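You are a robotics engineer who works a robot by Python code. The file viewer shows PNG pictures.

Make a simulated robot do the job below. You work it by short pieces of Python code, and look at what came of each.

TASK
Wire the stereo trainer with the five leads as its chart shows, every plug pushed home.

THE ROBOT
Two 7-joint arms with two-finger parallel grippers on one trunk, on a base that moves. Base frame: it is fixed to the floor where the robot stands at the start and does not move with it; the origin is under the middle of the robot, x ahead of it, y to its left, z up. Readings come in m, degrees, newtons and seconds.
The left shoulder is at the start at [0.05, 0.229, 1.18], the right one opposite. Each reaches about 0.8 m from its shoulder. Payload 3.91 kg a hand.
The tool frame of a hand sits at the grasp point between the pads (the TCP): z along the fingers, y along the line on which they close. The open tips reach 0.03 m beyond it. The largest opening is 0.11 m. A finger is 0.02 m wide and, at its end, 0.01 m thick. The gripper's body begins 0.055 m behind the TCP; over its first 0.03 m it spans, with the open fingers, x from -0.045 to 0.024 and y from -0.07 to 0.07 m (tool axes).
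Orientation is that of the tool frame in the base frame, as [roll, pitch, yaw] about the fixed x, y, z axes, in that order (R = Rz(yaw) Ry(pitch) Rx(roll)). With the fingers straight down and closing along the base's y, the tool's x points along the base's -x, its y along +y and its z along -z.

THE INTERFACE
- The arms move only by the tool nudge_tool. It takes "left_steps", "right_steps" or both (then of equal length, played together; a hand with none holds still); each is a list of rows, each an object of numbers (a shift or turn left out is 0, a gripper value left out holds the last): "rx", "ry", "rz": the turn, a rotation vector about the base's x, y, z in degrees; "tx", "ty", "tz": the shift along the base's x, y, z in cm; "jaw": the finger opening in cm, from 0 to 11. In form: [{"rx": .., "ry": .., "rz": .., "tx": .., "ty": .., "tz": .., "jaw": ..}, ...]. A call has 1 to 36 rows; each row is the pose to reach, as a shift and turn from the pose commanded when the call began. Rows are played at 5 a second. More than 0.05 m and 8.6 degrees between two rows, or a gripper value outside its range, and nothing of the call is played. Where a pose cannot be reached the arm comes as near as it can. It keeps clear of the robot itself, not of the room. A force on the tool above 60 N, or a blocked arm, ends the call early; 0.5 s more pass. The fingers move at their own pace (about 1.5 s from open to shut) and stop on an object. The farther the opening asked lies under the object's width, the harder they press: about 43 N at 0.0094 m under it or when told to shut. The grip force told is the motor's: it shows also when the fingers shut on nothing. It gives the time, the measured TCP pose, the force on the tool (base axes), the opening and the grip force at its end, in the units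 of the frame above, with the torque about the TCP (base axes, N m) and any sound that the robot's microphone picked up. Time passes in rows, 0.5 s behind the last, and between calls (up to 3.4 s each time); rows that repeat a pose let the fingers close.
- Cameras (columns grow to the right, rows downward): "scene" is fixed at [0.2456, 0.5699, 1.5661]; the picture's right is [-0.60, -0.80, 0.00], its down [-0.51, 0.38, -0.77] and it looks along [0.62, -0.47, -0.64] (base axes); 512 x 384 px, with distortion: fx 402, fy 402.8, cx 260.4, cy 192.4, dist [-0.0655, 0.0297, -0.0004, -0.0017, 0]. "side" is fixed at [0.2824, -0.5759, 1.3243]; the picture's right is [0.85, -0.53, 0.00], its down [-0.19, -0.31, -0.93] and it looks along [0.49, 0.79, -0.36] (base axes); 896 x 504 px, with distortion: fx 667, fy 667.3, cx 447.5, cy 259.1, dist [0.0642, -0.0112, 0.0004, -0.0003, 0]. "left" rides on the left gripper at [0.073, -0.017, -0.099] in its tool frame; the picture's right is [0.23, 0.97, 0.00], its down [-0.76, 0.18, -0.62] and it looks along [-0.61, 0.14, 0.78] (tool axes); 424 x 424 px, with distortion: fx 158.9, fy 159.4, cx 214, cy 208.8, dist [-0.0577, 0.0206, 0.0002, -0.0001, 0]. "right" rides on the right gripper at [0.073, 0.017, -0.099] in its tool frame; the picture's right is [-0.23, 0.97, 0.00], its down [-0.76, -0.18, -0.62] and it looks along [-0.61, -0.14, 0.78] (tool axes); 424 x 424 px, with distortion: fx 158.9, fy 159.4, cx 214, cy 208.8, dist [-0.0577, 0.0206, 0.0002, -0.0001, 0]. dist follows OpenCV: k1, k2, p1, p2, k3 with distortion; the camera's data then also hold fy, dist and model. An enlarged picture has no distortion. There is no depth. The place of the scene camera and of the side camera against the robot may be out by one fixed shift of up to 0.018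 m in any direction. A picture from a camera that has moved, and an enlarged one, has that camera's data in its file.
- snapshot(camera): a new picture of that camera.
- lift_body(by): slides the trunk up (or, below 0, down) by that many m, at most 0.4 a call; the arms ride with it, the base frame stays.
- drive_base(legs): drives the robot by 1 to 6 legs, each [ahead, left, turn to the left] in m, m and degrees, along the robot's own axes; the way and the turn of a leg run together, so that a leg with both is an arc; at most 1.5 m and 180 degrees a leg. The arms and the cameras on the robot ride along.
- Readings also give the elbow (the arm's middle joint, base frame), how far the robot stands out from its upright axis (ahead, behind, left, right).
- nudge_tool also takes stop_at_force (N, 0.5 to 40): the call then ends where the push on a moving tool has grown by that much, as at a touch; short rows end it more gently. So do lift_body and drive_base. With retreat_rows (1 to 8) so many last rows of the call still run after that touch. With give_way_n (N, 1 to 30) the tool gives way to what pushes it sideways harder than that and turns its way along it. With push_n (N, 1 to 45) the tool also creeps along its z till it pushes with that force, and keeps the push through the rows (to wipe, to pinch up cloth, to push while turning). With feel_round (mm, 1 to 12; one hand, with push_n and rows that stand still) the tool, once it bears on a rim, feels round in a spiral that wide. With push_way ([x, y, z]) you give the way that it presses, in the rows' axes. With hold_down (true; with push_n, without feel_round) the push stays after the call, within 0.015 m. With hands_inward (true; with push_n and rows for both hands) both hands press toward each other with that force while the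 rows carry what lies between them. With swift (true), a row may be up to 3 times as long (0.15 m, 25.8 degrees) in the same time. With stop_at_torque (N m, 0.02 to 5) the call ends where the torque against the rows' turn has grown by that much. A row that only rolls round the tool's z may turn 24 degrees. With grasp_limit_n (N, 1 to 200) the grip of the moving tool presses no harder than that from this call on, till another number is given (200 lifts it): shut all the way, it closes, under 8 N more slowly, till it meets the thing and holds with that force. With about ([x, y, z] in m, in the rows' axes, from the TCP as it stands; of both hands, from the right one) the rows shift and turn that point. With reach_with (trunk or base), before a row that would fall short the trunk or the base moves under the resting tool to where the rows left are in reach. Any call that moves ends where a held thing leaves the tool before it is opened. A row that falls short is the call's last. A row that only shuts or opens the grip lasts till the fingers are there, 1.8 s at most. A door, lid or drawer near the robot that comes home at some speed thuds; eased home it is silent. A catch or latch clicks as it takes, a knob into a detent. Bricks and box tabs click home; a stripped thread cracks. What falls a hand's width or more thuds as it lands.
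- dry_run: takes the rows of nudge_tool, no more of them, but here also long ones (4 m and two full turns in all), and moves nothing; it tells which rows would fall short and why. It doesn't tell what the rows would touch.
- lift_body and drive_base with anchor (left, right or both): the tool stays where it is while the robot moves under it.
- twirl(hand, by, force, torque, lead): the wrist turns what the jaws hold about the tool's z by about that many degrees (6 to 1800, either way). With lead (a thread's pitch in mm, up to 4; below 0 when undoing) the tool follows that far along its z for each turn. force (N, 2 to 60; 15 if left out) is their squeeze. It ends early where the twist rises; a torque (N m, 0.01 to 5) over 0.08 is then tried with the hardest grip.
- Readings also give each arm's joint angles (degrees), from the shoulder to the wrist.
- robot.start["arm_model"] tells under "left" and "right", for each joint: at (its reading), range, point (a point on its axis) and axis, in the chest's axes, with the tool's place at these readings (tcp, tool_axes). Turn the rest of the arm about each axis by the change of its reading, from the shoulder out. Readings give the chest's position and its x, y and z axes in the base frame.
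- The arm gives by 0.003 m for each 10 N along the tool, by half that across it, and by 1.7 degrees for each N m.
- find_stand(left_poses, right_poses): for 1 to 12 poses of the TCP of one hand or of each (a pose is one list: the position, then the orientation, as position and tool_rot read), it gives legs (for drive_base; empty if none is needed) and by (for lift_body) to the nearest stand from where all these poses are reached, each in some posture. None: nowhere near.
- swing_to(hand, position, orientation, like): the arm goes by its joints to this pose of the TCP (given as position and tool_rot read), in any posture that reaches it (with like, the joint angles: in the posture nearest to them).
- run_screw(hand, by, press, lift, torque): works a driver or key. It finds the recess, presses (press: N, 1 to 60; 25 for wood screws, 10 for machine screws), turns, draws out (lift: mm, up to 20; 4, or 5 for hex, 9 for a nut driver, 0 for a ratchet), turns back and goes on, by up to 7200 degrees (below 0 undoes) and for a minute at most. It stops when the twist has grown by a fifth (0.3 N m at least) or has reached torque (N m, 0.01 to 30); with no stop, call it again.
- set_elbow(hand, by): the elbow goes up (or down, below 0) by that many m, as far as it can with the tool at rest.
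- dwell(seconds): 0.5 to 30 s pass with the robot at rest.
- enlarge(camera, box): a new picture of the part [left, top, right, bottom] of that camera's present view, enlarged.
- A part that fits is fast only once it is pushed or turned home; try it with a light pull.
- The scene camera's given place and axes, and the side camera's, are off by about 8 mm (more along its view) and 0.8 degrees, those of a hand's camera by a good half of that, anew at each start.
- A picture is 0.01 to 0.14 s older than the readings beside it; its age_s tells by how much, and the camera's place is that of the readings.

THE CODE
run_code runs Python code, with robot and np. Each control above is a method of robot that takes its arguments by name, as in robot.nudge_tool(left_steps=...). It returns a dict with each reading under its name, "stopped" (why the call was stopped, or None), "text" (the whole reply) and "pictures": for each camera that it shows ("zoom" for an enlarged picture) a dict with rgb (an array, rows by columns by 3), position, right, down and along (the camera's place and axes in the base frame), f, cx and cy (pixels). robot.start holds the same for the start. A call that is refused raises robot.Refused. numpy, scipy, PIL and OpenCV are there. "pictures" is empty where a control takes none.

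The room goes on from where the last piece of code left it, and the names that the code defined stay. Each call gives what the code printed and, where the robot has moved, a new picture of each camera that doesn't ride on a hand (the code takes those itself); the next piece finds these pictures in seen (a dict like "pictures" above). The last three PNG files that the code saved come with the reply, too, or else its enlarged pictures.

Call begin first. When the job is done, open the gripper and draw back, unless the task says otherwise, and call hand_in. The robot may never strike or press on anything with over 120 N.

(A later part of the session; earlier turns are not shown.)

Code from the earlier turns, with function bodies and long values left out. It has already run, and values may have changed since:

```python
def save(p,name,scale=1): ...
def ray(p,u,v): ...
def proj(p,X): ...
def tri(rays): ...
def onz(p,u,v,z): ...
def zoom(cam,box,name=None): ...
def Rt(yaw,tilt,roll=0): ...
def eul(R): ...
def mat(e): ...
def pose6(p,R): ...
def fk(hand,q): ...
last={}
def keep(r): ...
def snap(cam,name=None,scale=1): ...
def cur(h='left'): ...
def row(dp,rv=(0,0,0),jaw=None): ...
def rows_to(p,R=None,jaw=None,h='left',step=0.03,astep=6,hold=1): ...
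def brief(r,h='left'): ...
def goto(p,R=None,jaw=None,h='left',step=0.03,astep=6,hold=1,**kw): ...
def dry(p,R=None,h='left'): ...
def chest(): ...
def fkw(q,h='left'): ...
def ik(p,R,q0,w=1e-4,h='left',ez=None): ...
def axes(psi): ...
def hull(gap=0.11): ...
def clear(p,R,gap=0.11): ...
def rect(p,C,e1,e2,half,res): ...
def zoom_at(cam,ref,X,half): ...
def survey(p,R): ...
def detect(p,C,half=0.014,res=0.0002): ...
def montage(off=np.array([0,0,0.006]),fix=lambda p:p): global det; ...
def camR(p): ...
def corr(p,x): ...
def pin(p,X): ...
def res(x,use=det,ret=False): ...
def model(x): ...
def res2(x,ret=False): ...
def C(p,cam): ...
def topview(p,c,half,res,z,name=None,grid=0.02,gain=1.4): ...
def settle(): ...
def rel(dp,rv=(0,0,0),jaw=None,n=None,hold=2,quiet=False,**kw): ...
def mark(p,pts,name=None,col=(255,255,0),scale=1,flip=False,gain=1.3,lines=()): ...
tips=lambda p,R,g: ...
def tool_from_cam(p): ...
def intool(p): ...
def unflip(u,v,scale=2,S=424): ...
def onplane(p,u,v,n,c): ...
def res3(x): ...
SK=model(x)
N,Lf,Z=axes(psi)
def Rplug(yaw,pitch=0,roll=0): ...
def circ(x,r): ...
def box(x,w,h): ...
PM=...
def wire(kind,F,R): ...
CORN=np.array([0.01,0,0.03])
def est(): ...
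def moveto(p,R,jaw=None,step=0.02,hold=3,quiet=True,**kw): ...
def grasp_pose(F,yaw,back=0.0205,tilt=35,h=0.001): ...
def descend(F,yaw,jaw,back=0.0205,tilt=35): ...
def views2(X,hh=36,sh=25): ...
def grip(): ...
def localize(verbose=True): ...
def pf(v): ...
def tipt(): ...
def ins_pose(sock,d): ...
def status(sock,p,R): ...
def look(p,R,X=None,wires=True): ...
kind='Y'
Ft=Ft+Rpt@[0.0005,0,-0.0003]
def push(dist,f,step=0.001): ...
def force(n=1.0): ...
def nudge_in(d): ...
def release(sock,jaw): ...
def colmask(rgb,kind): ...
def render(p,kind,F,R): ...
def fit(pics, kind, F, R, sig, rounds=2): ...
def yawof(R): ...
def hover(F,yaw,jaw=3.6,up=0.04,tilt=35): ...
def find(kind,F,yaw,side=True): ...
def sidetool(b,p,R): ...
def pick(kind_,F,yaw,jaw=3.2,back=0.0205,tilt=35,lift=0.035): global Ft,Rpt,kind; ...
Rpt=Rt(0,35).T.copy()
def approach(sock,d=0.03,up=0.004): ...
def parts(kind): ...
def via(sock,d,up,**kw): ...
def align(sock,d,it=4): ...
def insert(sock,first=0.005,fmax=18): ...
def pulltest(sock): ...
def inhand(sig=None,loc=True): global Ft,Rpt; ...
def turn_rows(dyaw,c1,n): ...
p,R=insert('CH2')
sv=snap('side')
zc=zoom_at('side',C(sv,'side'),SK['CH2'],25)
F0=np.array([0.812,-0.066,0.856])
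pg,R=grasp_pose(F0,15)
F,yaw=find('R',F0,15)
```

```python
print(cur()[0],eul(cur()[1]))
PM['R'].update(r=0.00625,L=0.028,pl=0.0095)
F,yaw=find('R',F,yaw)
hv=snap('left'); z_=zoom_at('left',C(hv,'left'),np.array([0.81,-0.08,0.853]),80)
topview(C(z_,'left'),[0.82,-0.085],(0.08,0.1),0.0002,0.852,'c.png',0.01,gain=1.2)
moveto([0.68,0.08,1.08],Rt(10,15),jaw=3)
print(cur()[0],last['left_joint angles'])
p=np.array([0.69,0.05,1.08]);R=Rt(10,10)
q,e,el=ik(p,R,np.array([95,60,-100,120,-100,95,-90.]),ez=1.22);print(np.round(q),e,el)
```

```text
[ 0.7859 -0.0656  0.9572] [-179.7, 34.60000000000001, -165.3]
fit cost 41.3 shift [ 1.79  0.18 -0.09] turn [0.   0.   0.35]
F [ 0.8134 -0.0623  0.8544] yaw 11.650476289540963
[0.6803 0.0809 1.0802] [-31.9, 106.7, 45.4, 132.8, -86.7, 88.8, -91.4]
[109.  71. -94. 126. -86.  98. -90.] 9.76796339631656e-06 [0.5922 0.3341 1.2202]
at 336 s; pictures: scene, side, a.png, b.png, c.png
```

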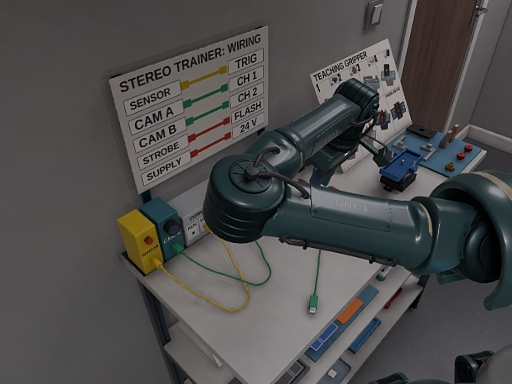

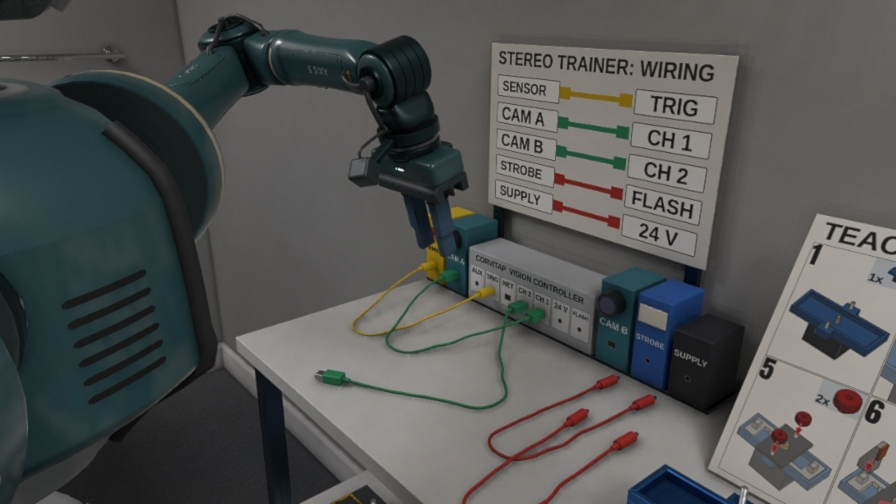

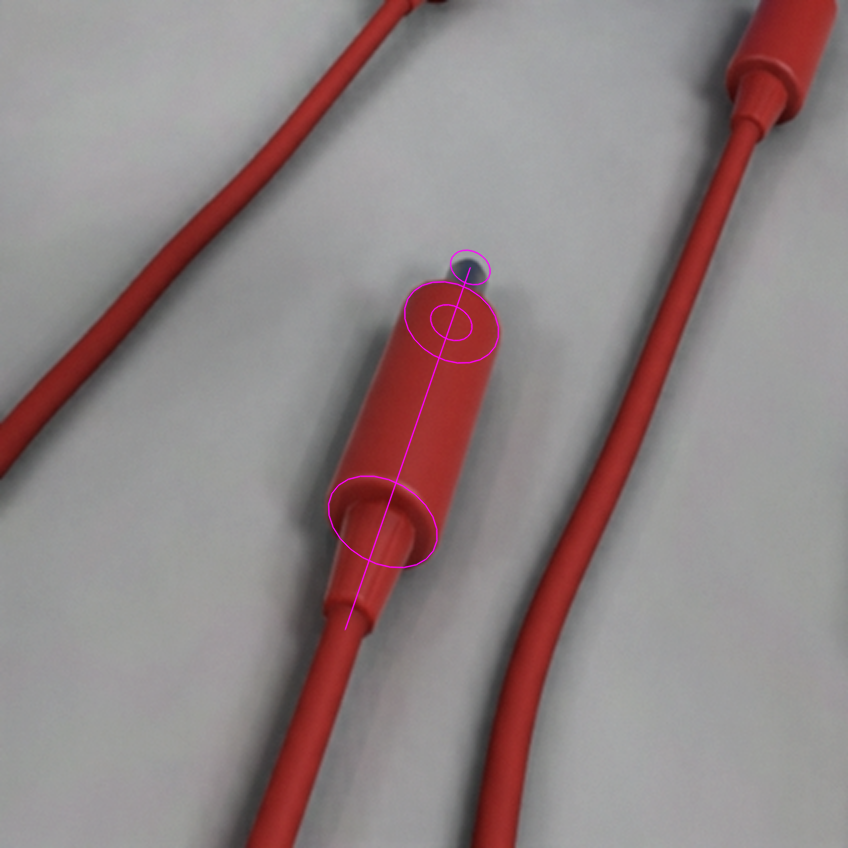

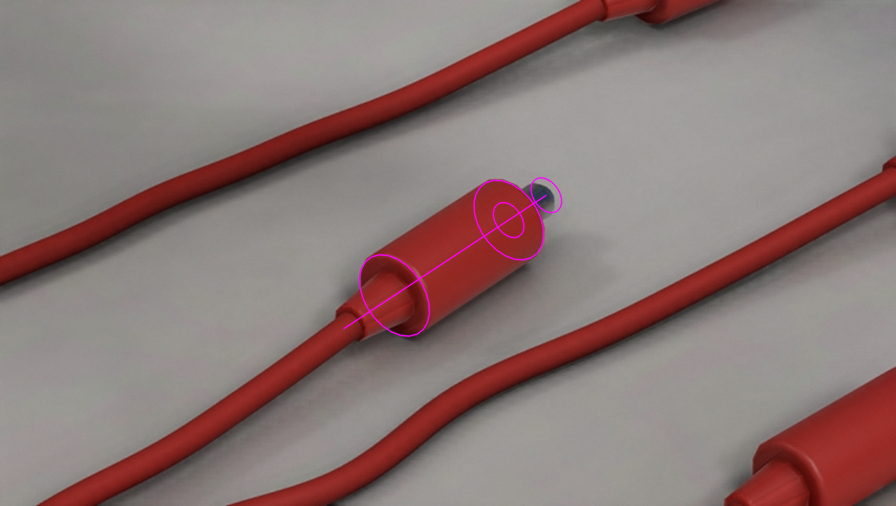

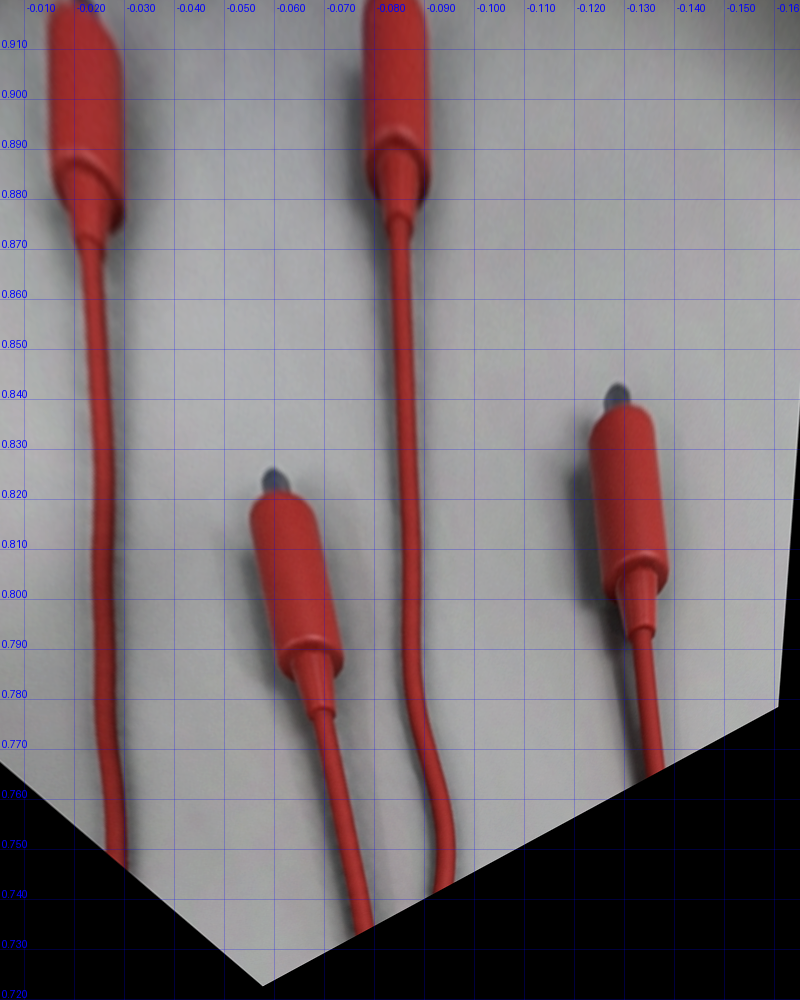

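```python
try:
    r=keep(robot.swing_to(hand='left',position=[float(a) for a in p],orientation=eul(R),like=[float(a) for a in q])); brief(r); print(r['left_joint angles'],r['left_elbow'])
except robot.Refused as e: print('refused',e)
pg,R=grasp_pose(F,yaw)
r=dry(pg+[0,0,0.04],R)
if 'every row' in r['text']:
    hover(F,yaw,jaw=2.0,up=0.07); hover(F,yaw,jaw=2.0); print(cur()[0],last['left_joint angles'],last['left_elbow'])
    F,yaw=find('R',F,yaw)
```

```text
t 340.9 p [0.6892, 0.0493, 1.0816] rot [179.8, 9.8, -169.9] F [-0.3, -0.1, 0.7] T [-0.01, 0.0, -0.01] gap 0.0299 gf 0.1 stopped None
[106.8, 70.2, -90.2, 125.6, -86.3, 99.6, -90.0] [0.595, 0.3337, 1.2156]
every row is in reach
[ 0.7846 -0.0664  0.9213] [87.2, 42.4, -105.6, 108.2, -131.8, 84.8, -69.4] [0.6682, 0.2018, 1.1634]
fit cost 45.6 shift [-1.9  -1.27  1.44] turn [0.   0.   0.11]
F [ 0.8118 -0.0639  0.8559] yaw 11.760180557657687
at 346 s; pictures: scene, side, a.png, b.png
```

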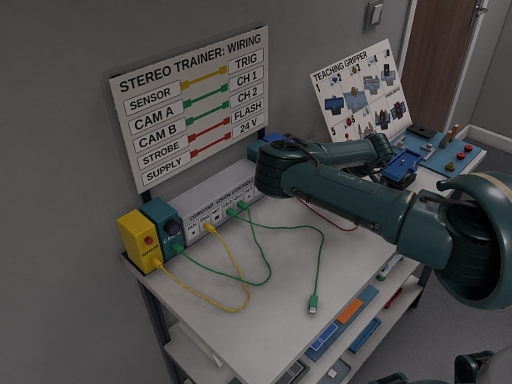

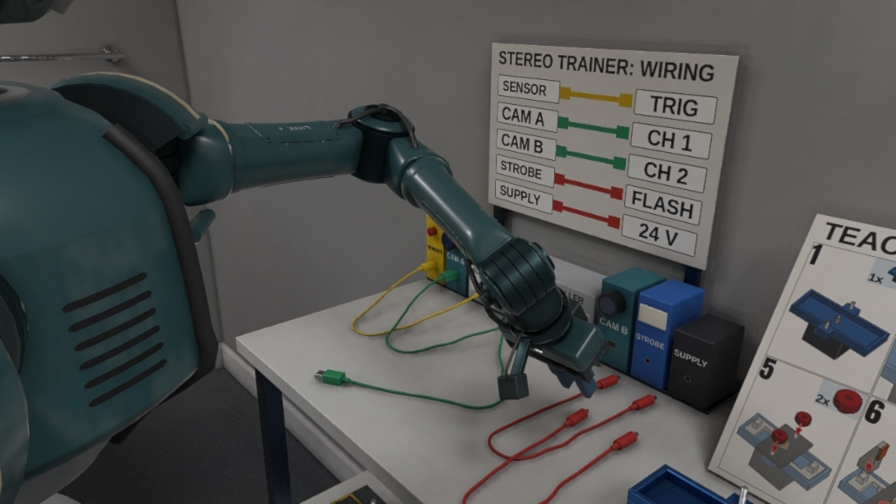

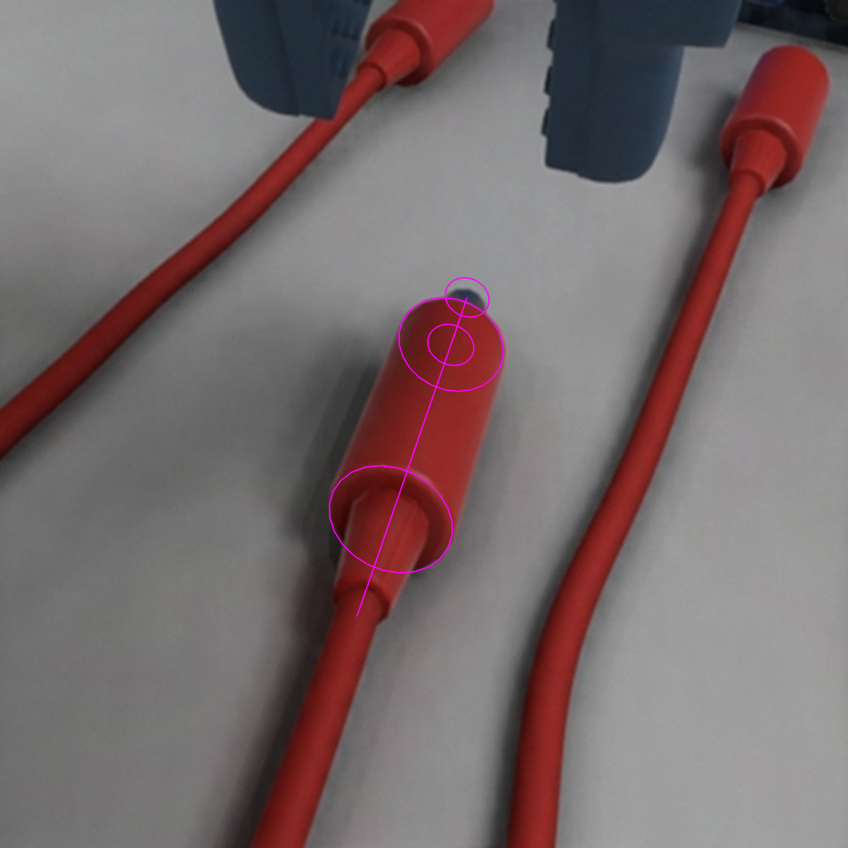

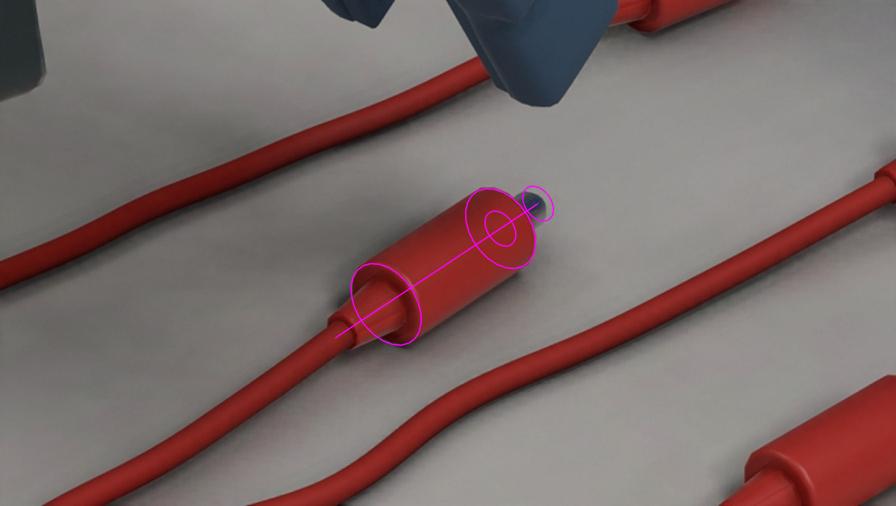

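```python
def descend(F,yaw,jaw,back=0.0205,tilt=35,bias=None):
    bias=BIAS if bias is None else bias
    pg,R=grasp_pose(F,yaw,back,tilt); side=Rplug(yaw)[:,1]; pg=pg+side*bias
    moveto(pg+[0,0,0.015],R,jaw,step=0.01)
    for k in range(2):
        p,R,hv=est(); a=zoom_at('left',C(hv,'left'),F-Rplug(yaw)@[0.014,0,0],40)
        ft,rt=fit([intool(a)],kind,R.T@(F-p),R.T@Rplug(yaw),[.001,.003,.0004,0,0,2])
        c=p+R@ft-p   # plug face as seen from the tool, base axes
        d=c+(pg-F); d[2]=0; print('correction mm',np.round(d@Rplug(yaw)*1000,2))
        if np.linalg.norm(d)<0.0008: break
        rel(d,n=1,hold=2,quiet=True)
    rows=[row([0,0,-0.0012*(i+1)]) for i in range(18)]
    r=keep(robot.nudge_tool(left_steps=rows,stop_at_force=2.5)); print(r['stopped'] and r['stopped'][:20],r['left_position'],r['left_force'])
    rel([0,0,0.0006],n=1,quiet=True)
    p,R,_=est(); print('corner',p+R@CORN,'want',pg+R@CORN)
    return p,R
kind='R'; BIAS=0.001
p,R=descend(F,yaw,2.0)
a,b=views2(F)
mark(C(a,'left'),[],'a.png',scale=2,flip=True); mark(C(b,'side'),[],'b.png');
```

```text
fit cost 22.0 shift [-1.08  0.4  -0.18] turn [ 0.    0.   -0.25]
correction mm [-0.    1.19  0.  ]
fit cost 22.0 shift [-1.14 -0.48 -0.18] turn [ 0.    0.   -0.38]
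correction mm [ 0.37 -0.28  0.  ]
stopped in row 12 (l [0.7829, -0.069, 0.8822] [-0.2, 0.3, 1.0]
corner [ 0.7912 -0.0672  0.8536] want [ 0.7913 -0.067   0.851 ]
at 354 s; pictures: scene, side, a.png, b.png
```

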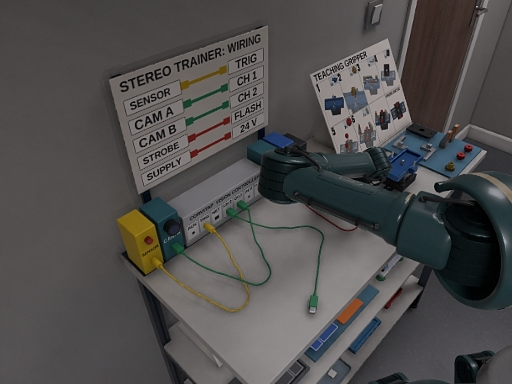

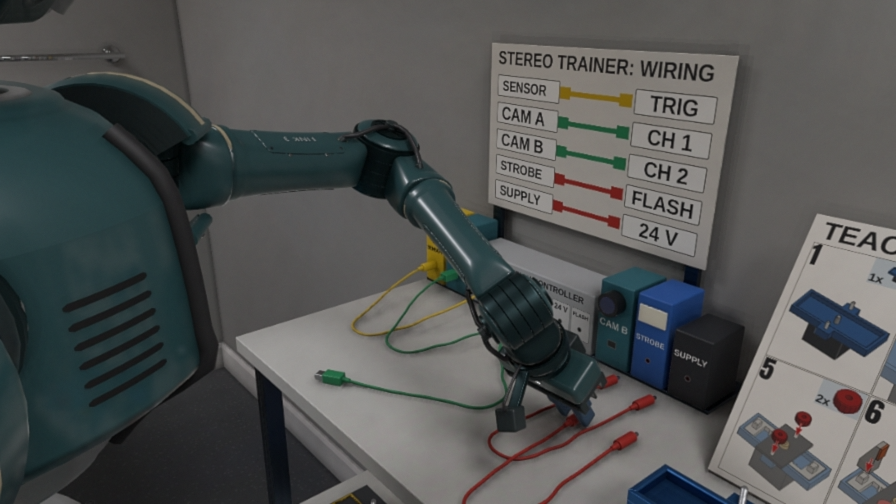

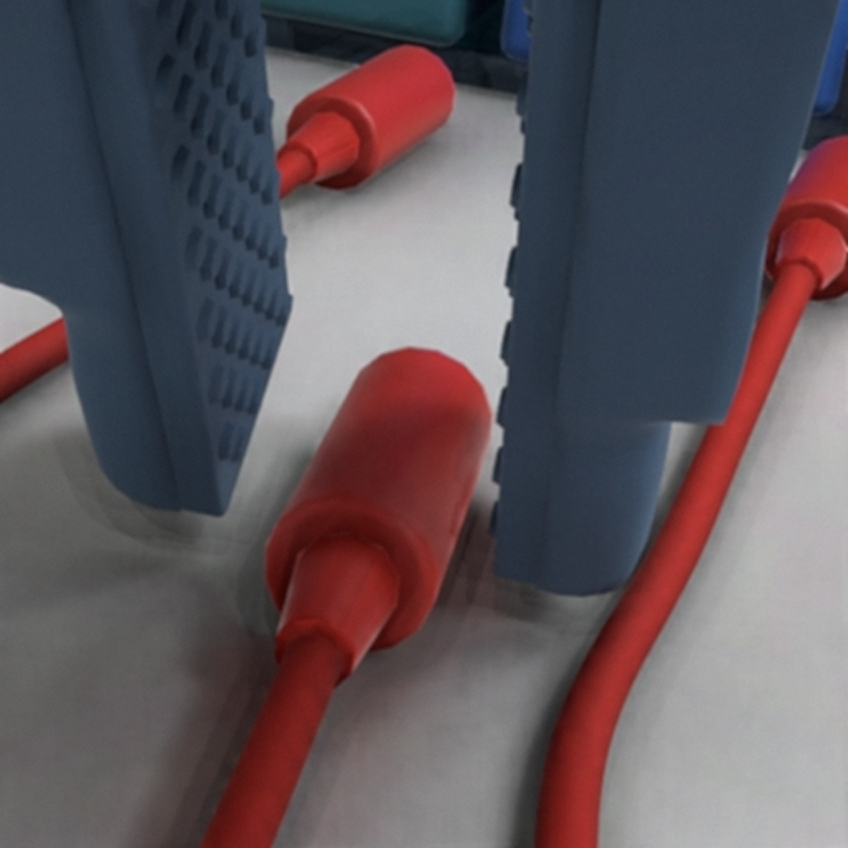

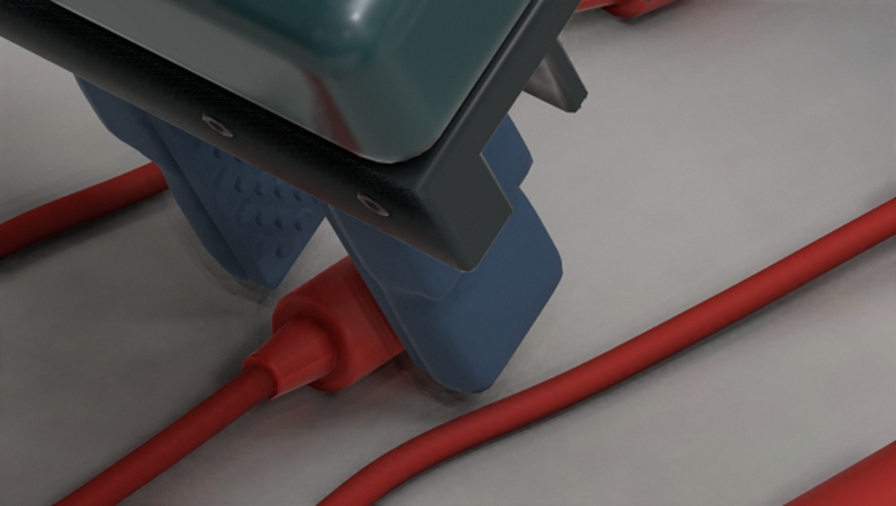

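```python
rel(Rplug(yaw)@[0,0.0008,0],n=1,quiet=True)
r=keep(robot.nudge_tool(left_steps=[row([0,0,-0.0006*(i+1)]) for i in range(10)],stop_at_force=3)); print(r['stopped'] and r['stopped'][:20],r['left_position'],r['left_force'])
p,R,_=est(); print('corner',p+R@CORN, force())
a,b=views2(F)
ft,rt=fit([intool(a)],kind,R.T@(F-p),R.T@Rplug(yaw),[.001,.003,.002,0,0,2]); print('axis above corner mm',(ft-CORN)@rt[:,2]*1000,'face ahead of corner',(ft-CORN)@rt[:,0]*1000,'y',ft[1])
mark(intool(a),[],'a.png',scale=2,flip=True,lines=wire(kind,ft,rt)); mark(C(b,'side'),[],'b.png');
```

```text
stopped in row 10 (l [0.7824, -0.0666, 0.8797] [0.3, -0.4, 0.0]
corner [ 0.791  -0.0657  0.8503] [ 0.6871  0.6147 -0.3   ]
fit cost 38.6 shift [-0.94 -0.22  0.03] turn [ 0.   0.  -0.6]
axis above corner mm 5.545759020941074 face ahead of corner 19.809556587679392 y -0.0026402770556461217
at 359 s; pictures: scene, side, a.png, b.png
```

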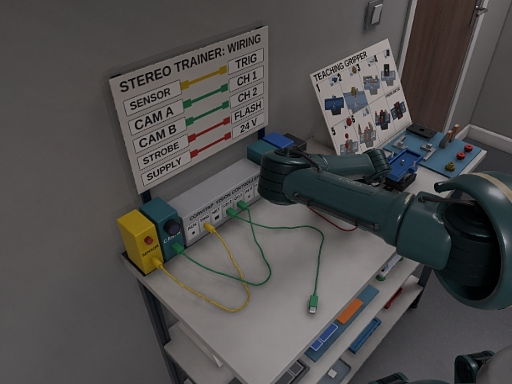

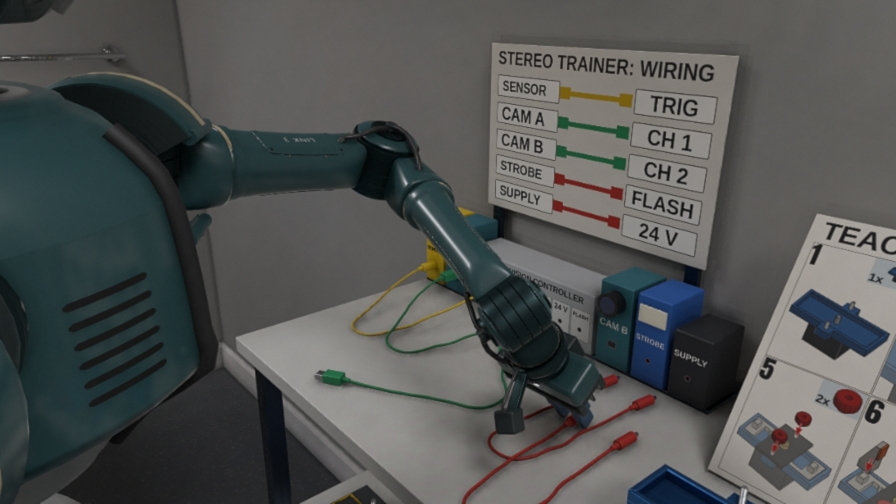

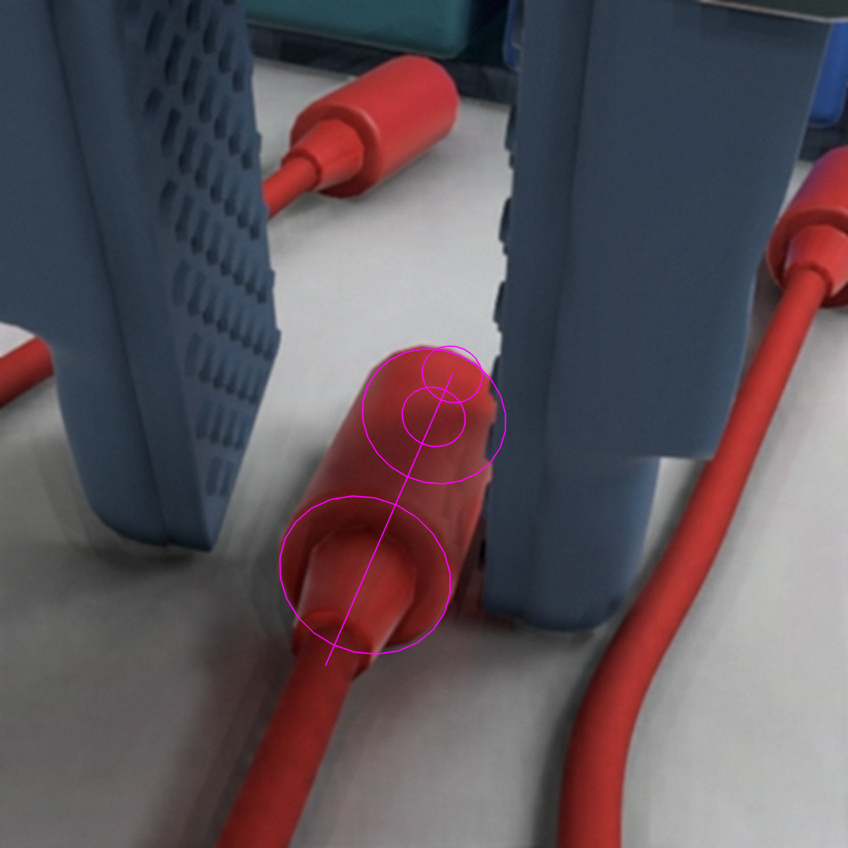

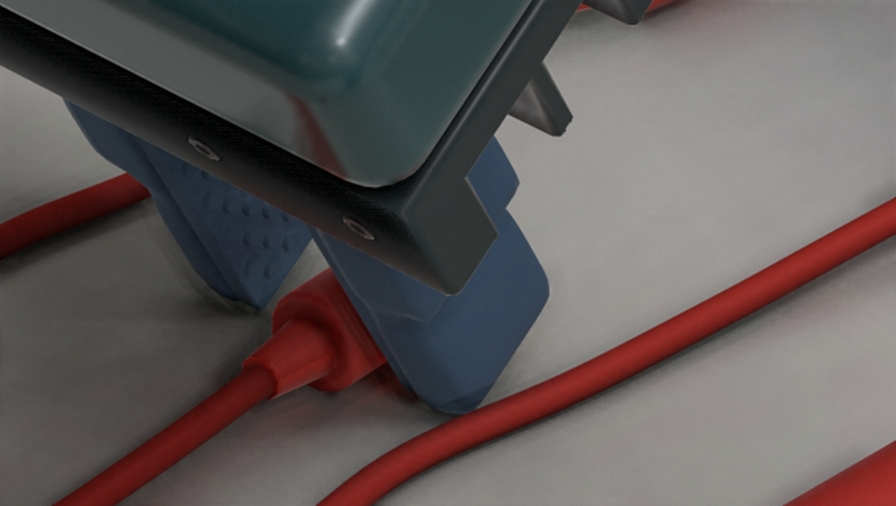

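```python
def grab(ft,tilt=35,lift=0.035):
    global Ft,Rpt
    grip(); Ft=ft.copy(); Ft[1]=0; Rpt=Rt(0,tilt).T.copy()
    rel([0,0,lift],n=6,quiet=True)
rel(Rplug(yaw)@[-0.0007,-0.001,0.0004],n=1,quiet=True)
grab(ft+rt@[0.0007,0,-0.0004])
inhand([.001,.0002,.001,0,0,0])
```

```text
t 361.1 p [0.7807, -0.0689, 0.8823] rot [179.6, 34.7, -168.8] F [0.1, 0.0, -0.2] T [0.0, -0.02, -0.02] gap 0.0111 gf 43.1 stopped None
   >> left joints allow a turn about the tool's z of: [120.0, -270.0]
loc ['24V', 'NET'] shift mm [2.06 1.57 0.46] res 0.33
fit cost 260.9 shift [-1.87 -0.01 -2.69] turn [0. 0. 0.]
Ft [-0.0067 -0.      0.0386] tilt 35.0 finger front behind face mm 2.2
at 363 s; pictures: scene, side, a.png, b.png
```

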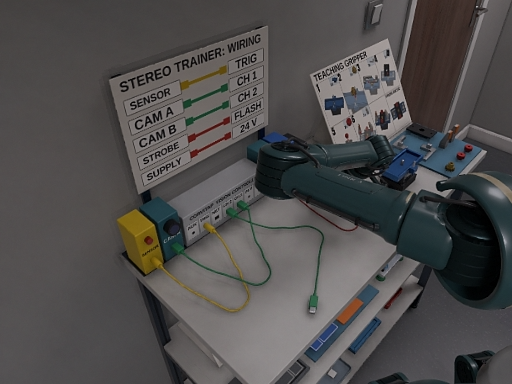

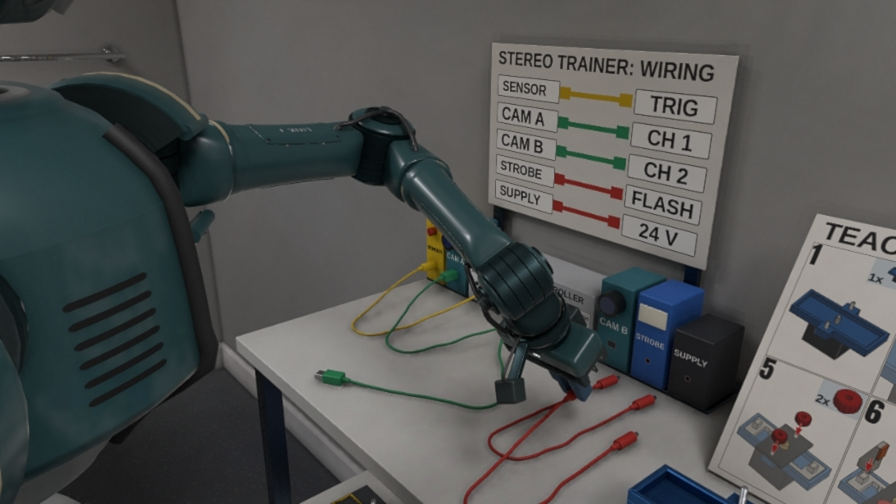

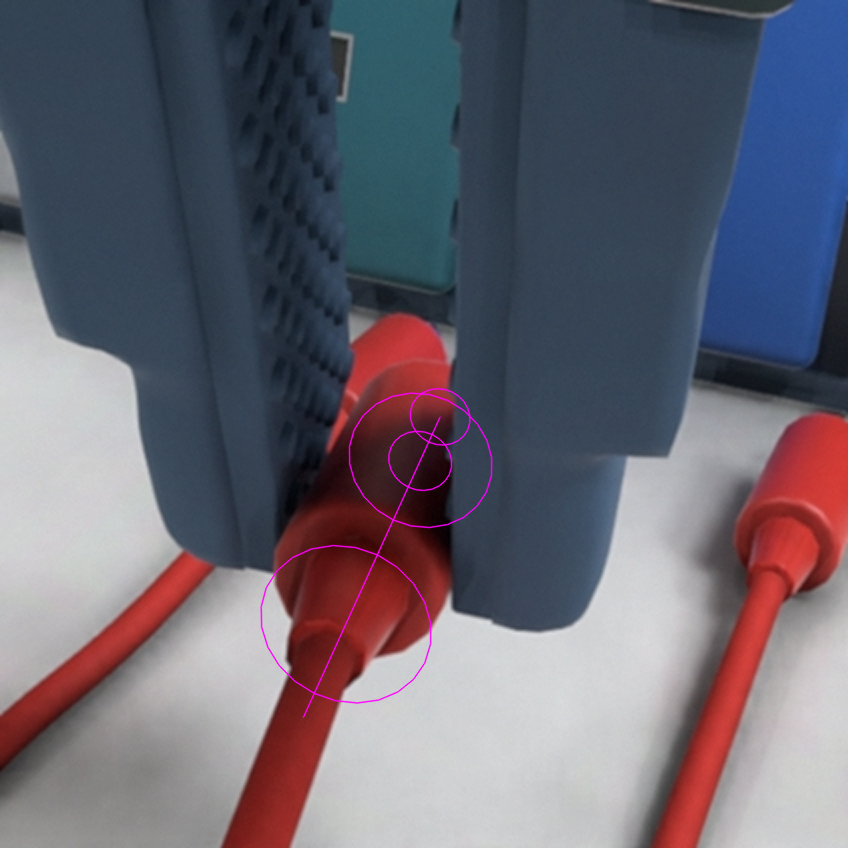

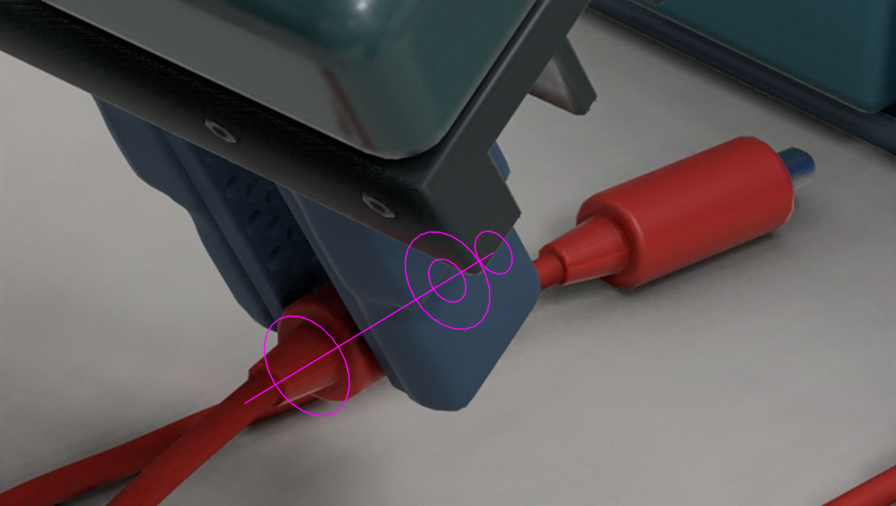

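```python
Ft=ft+rt@[0.0007,0,-0.0004]; Ft[1]=0; Rpt=Rt(0,35).T.copy()
def carry(Fw,yaw,**kw):
    R=Rplug(yaw)@Rpt.T; return moveto(np.array(Fw)-R@Ft,R,step=0.012,stop_at_force=6,**kw)
carry([0.85,0.05,0.905],-18)
inhand([.001,.0002,.001,0,0,0])
```

```text
loc ['24V', 'STROBE', 'NET'] shift mm [1.1  0.28 0.59] res 0.03
fit cost 100.8 shift [ 0.7  -0.2  -0.78] turn [0. 0. 0.]
Ft [-0.0099 -0.0002  0.0385] tilt 35.0 finger front behind face mm 4.8
at 371 s; pictures: scene, side, a.png, b.png
```

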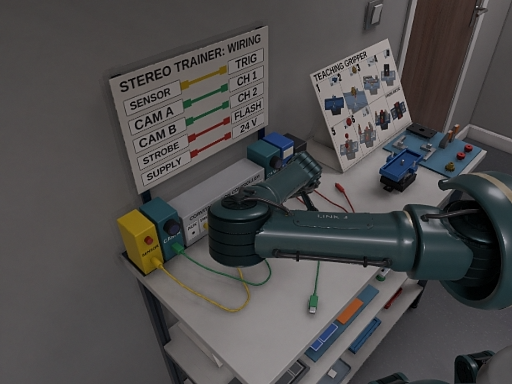

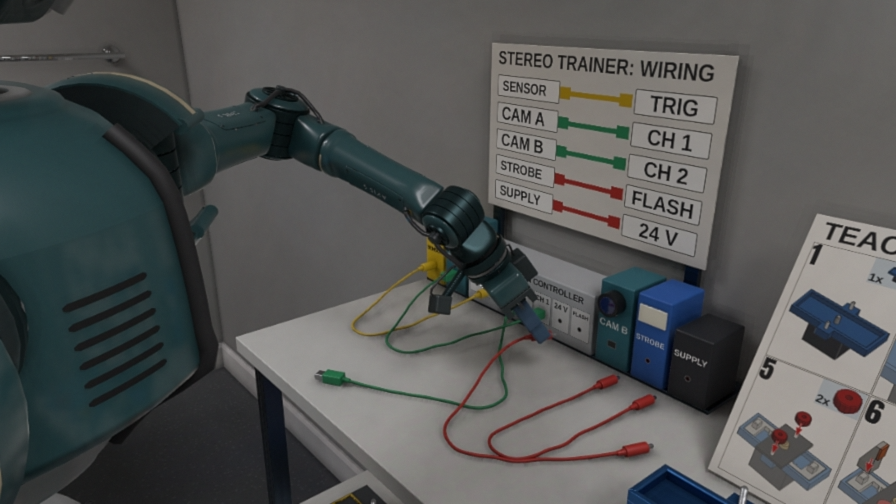

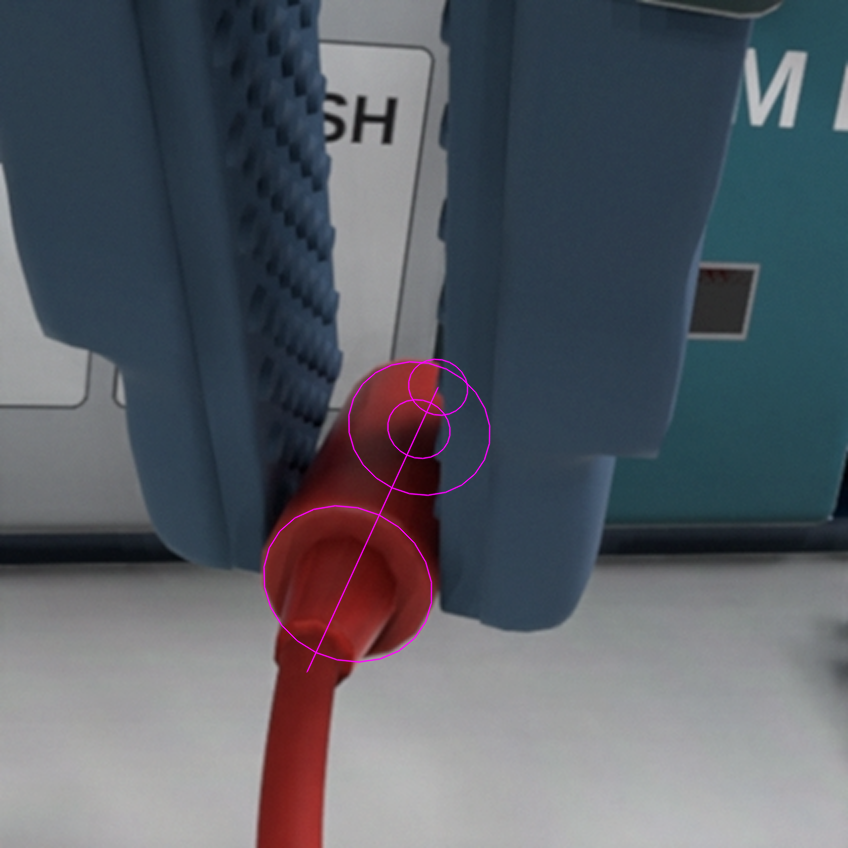

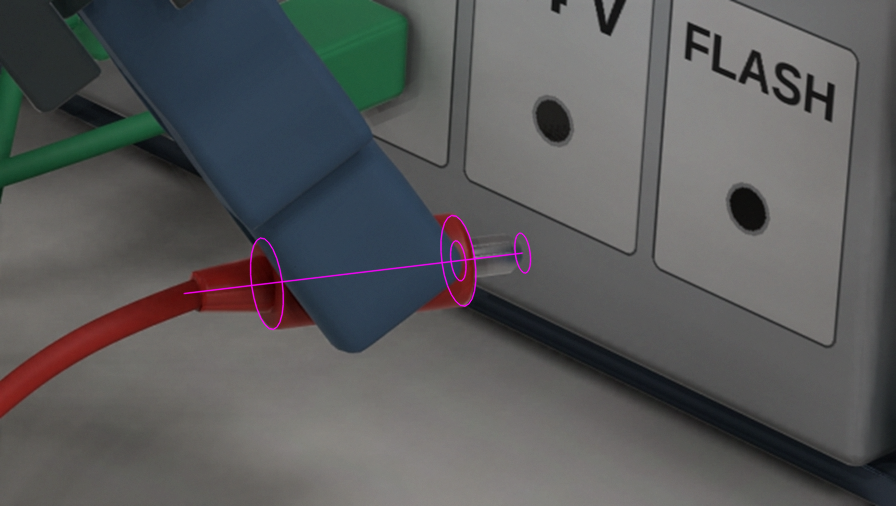

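```python
via('24V',0.025,0.01)
via('24V',0.012,0.002)
p,R=align('24V',0.004,it=2)
a,b=look(p,R)
```

```text
loc ['FLASH', 'CAMB', 'NET', 'STROBE', 'AUX'] shift mm [-0.13  0.5   0.31] res 0.03
tip-socket (in,left,up) mm [-12.01   1.02   1.85] yaw,pitch(down),roll [-0.18  0.01 -0.26]
loc ['FLASH', 'CAMB', 'NET', 'STROBE', 'AUX'] shift mm [-0.19 -0.41  0.5 ] res 0.04
tip-socket (in,left,up) mm [-3.69 -0.71 -0.27] yaw,pitch(down),roll [ 0.31 -0.05  0.43]
loc ['FLASH', 'CAMB', 'NET', 'STROBE', 'AUX'] shift mm [0.61 0.25 0.02] res 0.04
tip-socket (in,left,up) mm [-3.69  0.78 -0.32] yaw,pitch(down),roll [ 0.32 -0.01  0.43]
at 379 s; pictures: scene, side, a.png, b.png
```

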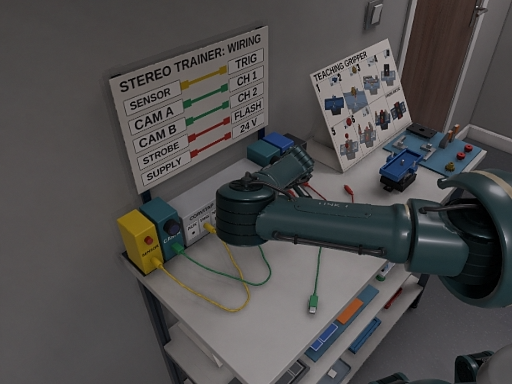

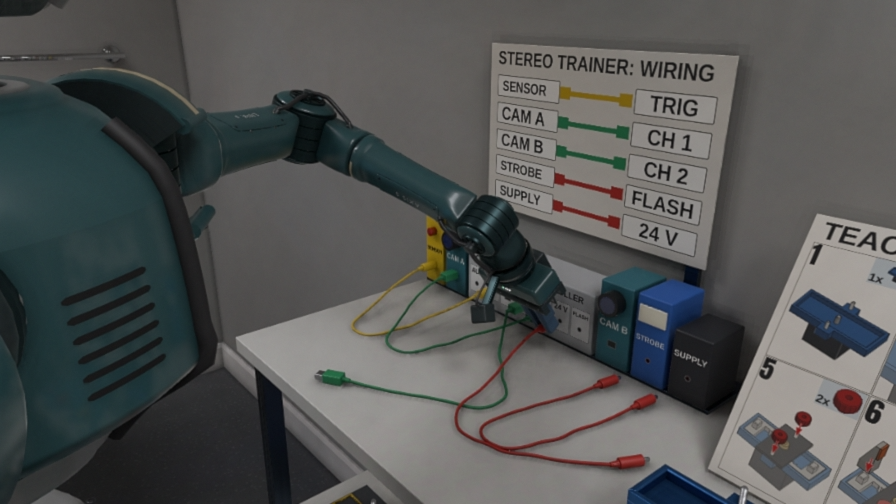

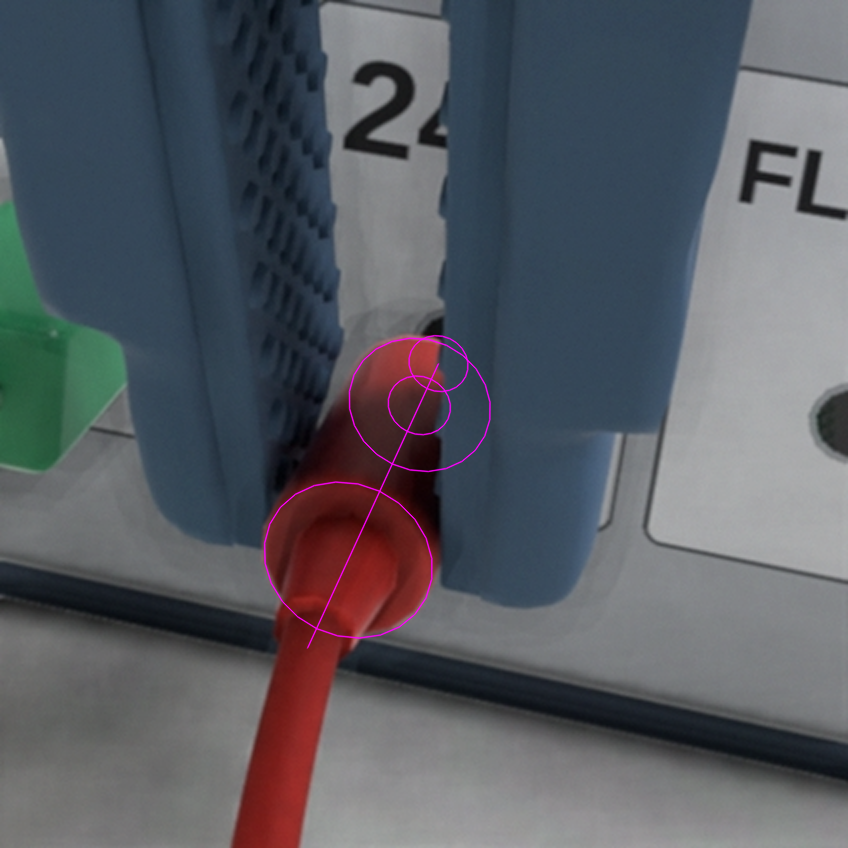

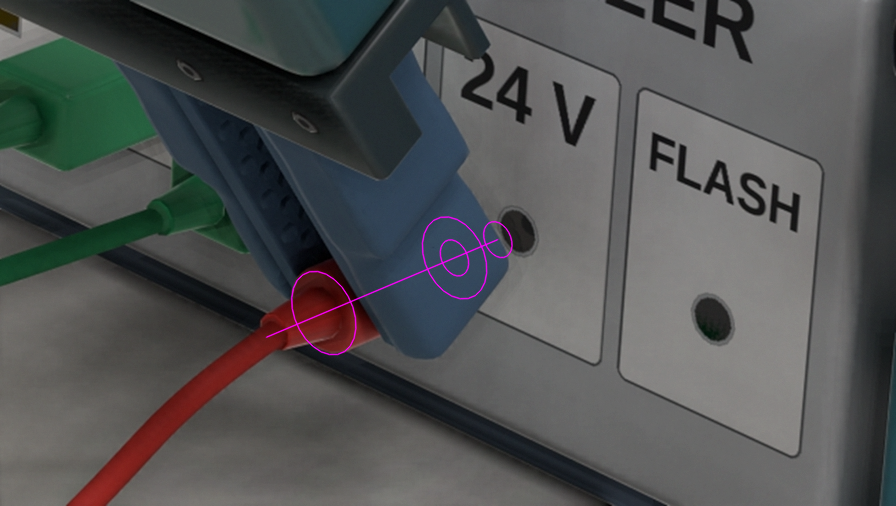

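```python
p,R=insert('24V',first=0.0045)
a,b=look(p,R)
```

```text
entry None [] F [-4.4475  0.6929  0.7   ]
tip-socket (in,left,up) mm [ 2.91 -0.33 -0.07] yaw,pitch(down),roll [0.36 0.35 0.5 ]
push 0.010589999999999999 18 | None | F [-11.2672   0.9953   1.2   ] [-11.8291   2.0789   1.7   ] T [0.05, 0.23, 0.03] ['heard: snap'] []
tip-socket (in,left,up) mm [ 9.8  -0.29 -0.14] yaw,pitch(down),roll [0.31 0.74 0.58]
at 387 s; pictures: scene, side, a.png, b.png
```

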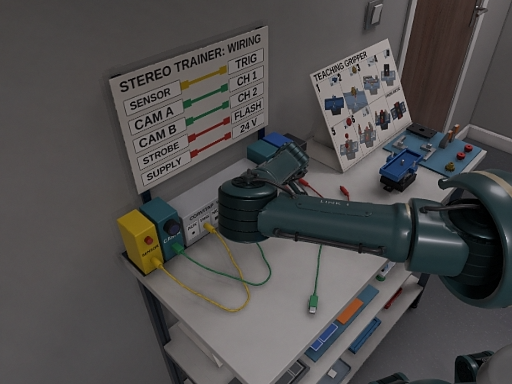

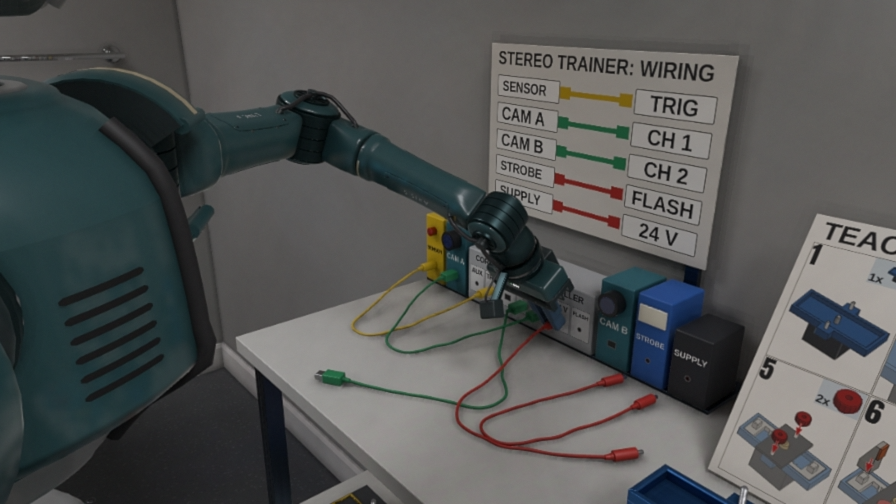

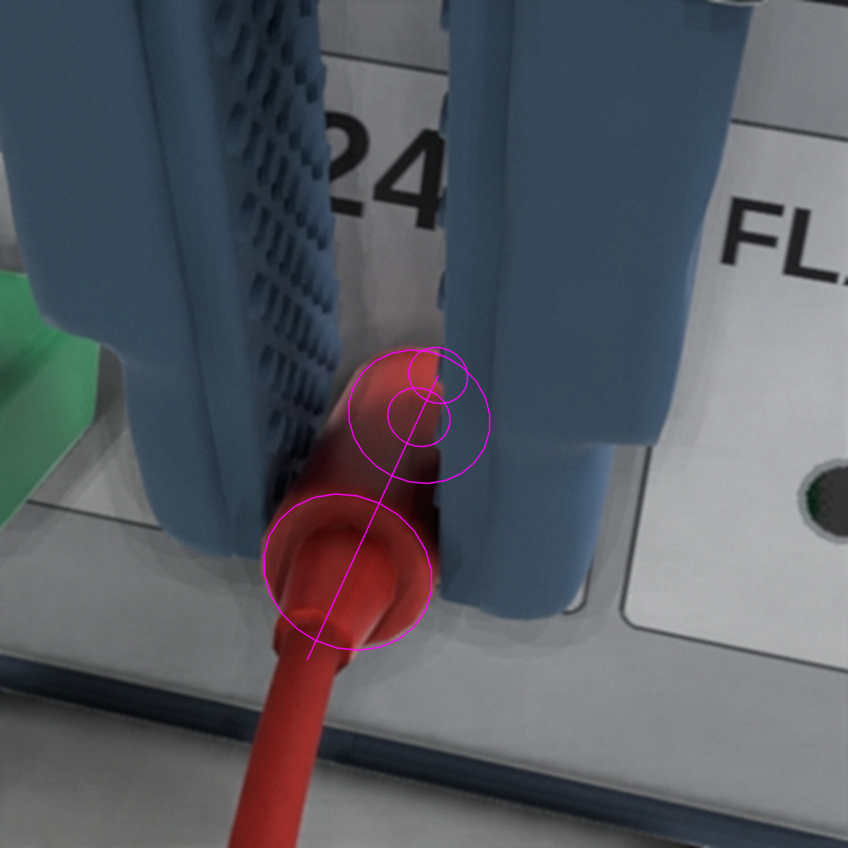

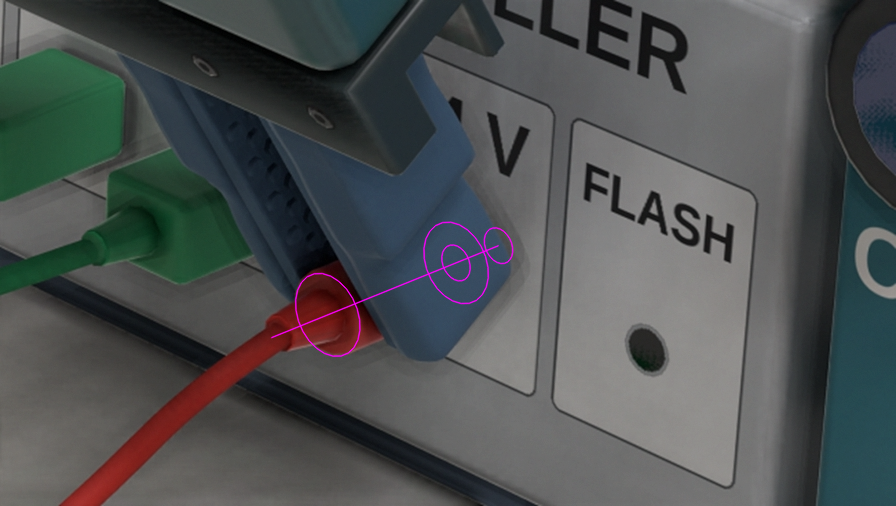

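```python
f=pulltest('24V')
release('24V',1.9)
sv=snap('side'); zc=zoom_at('side',C(sv,'side'),SK['24V'],25); mark(zc,[],'c.png')
F0=np.array([0.905,-0.03,0.856])
hover(F0-N*0.025,0,jaw=3.0,up=0.07); hover(F0-N*0.015,0,jaw=3.0)
F,yaw=find('R',F0,-5)
print('face to panel mm',pf(F-SK['CAMB']))
```

```text
moved -4.0 F [-2.6  0.  -0.2] []
moved -1.5 F [-0.4  0.6 -0.3] []
moved -0.9 F [ 3.   0.5 -0.6] []
tip-socket (in,left,up) mm [ 9.82 -0.25 -0.07] yaw,pitch(down),roll [ 0.34 -0.02  0.4 ]
moved 1.6 F [-0.2 -0.5  0.1] []
t 398.0 p [0.8794, 0.0935, 0.9156] rot [179.5, 35.1, -172.5] F [-0.4, -0.3, 0.3] T [0.0, 0.02, 0.01] gap 0.0193 gf 0.1 stopped None
   >> left joints allow a turn about the tool's z of: [80.0, -280.0]
t 400.7 p [0.8346, 0.0859, 0.971] rot [179.5, 35.1, -172.5] F [1.0, -0.2, 0.3] T [0.03, -0.02, -0.02] gap 0.0193 gf 0.1 stopped None
   >> left joints allow a turn about the tool's z of: [80.0, -270.0]
fit cost 45.9 shift [5.12 1.64 1.01] turn [ 0.    0.   -2.51]
F [ 0.9102 -0.0294  0.857 ] yaw -7.509663794004684
face to panel mm [-16.17 -30.67 -33.28]
at 405 s; pictures: scene, side, c.png, a.png, b.png
```

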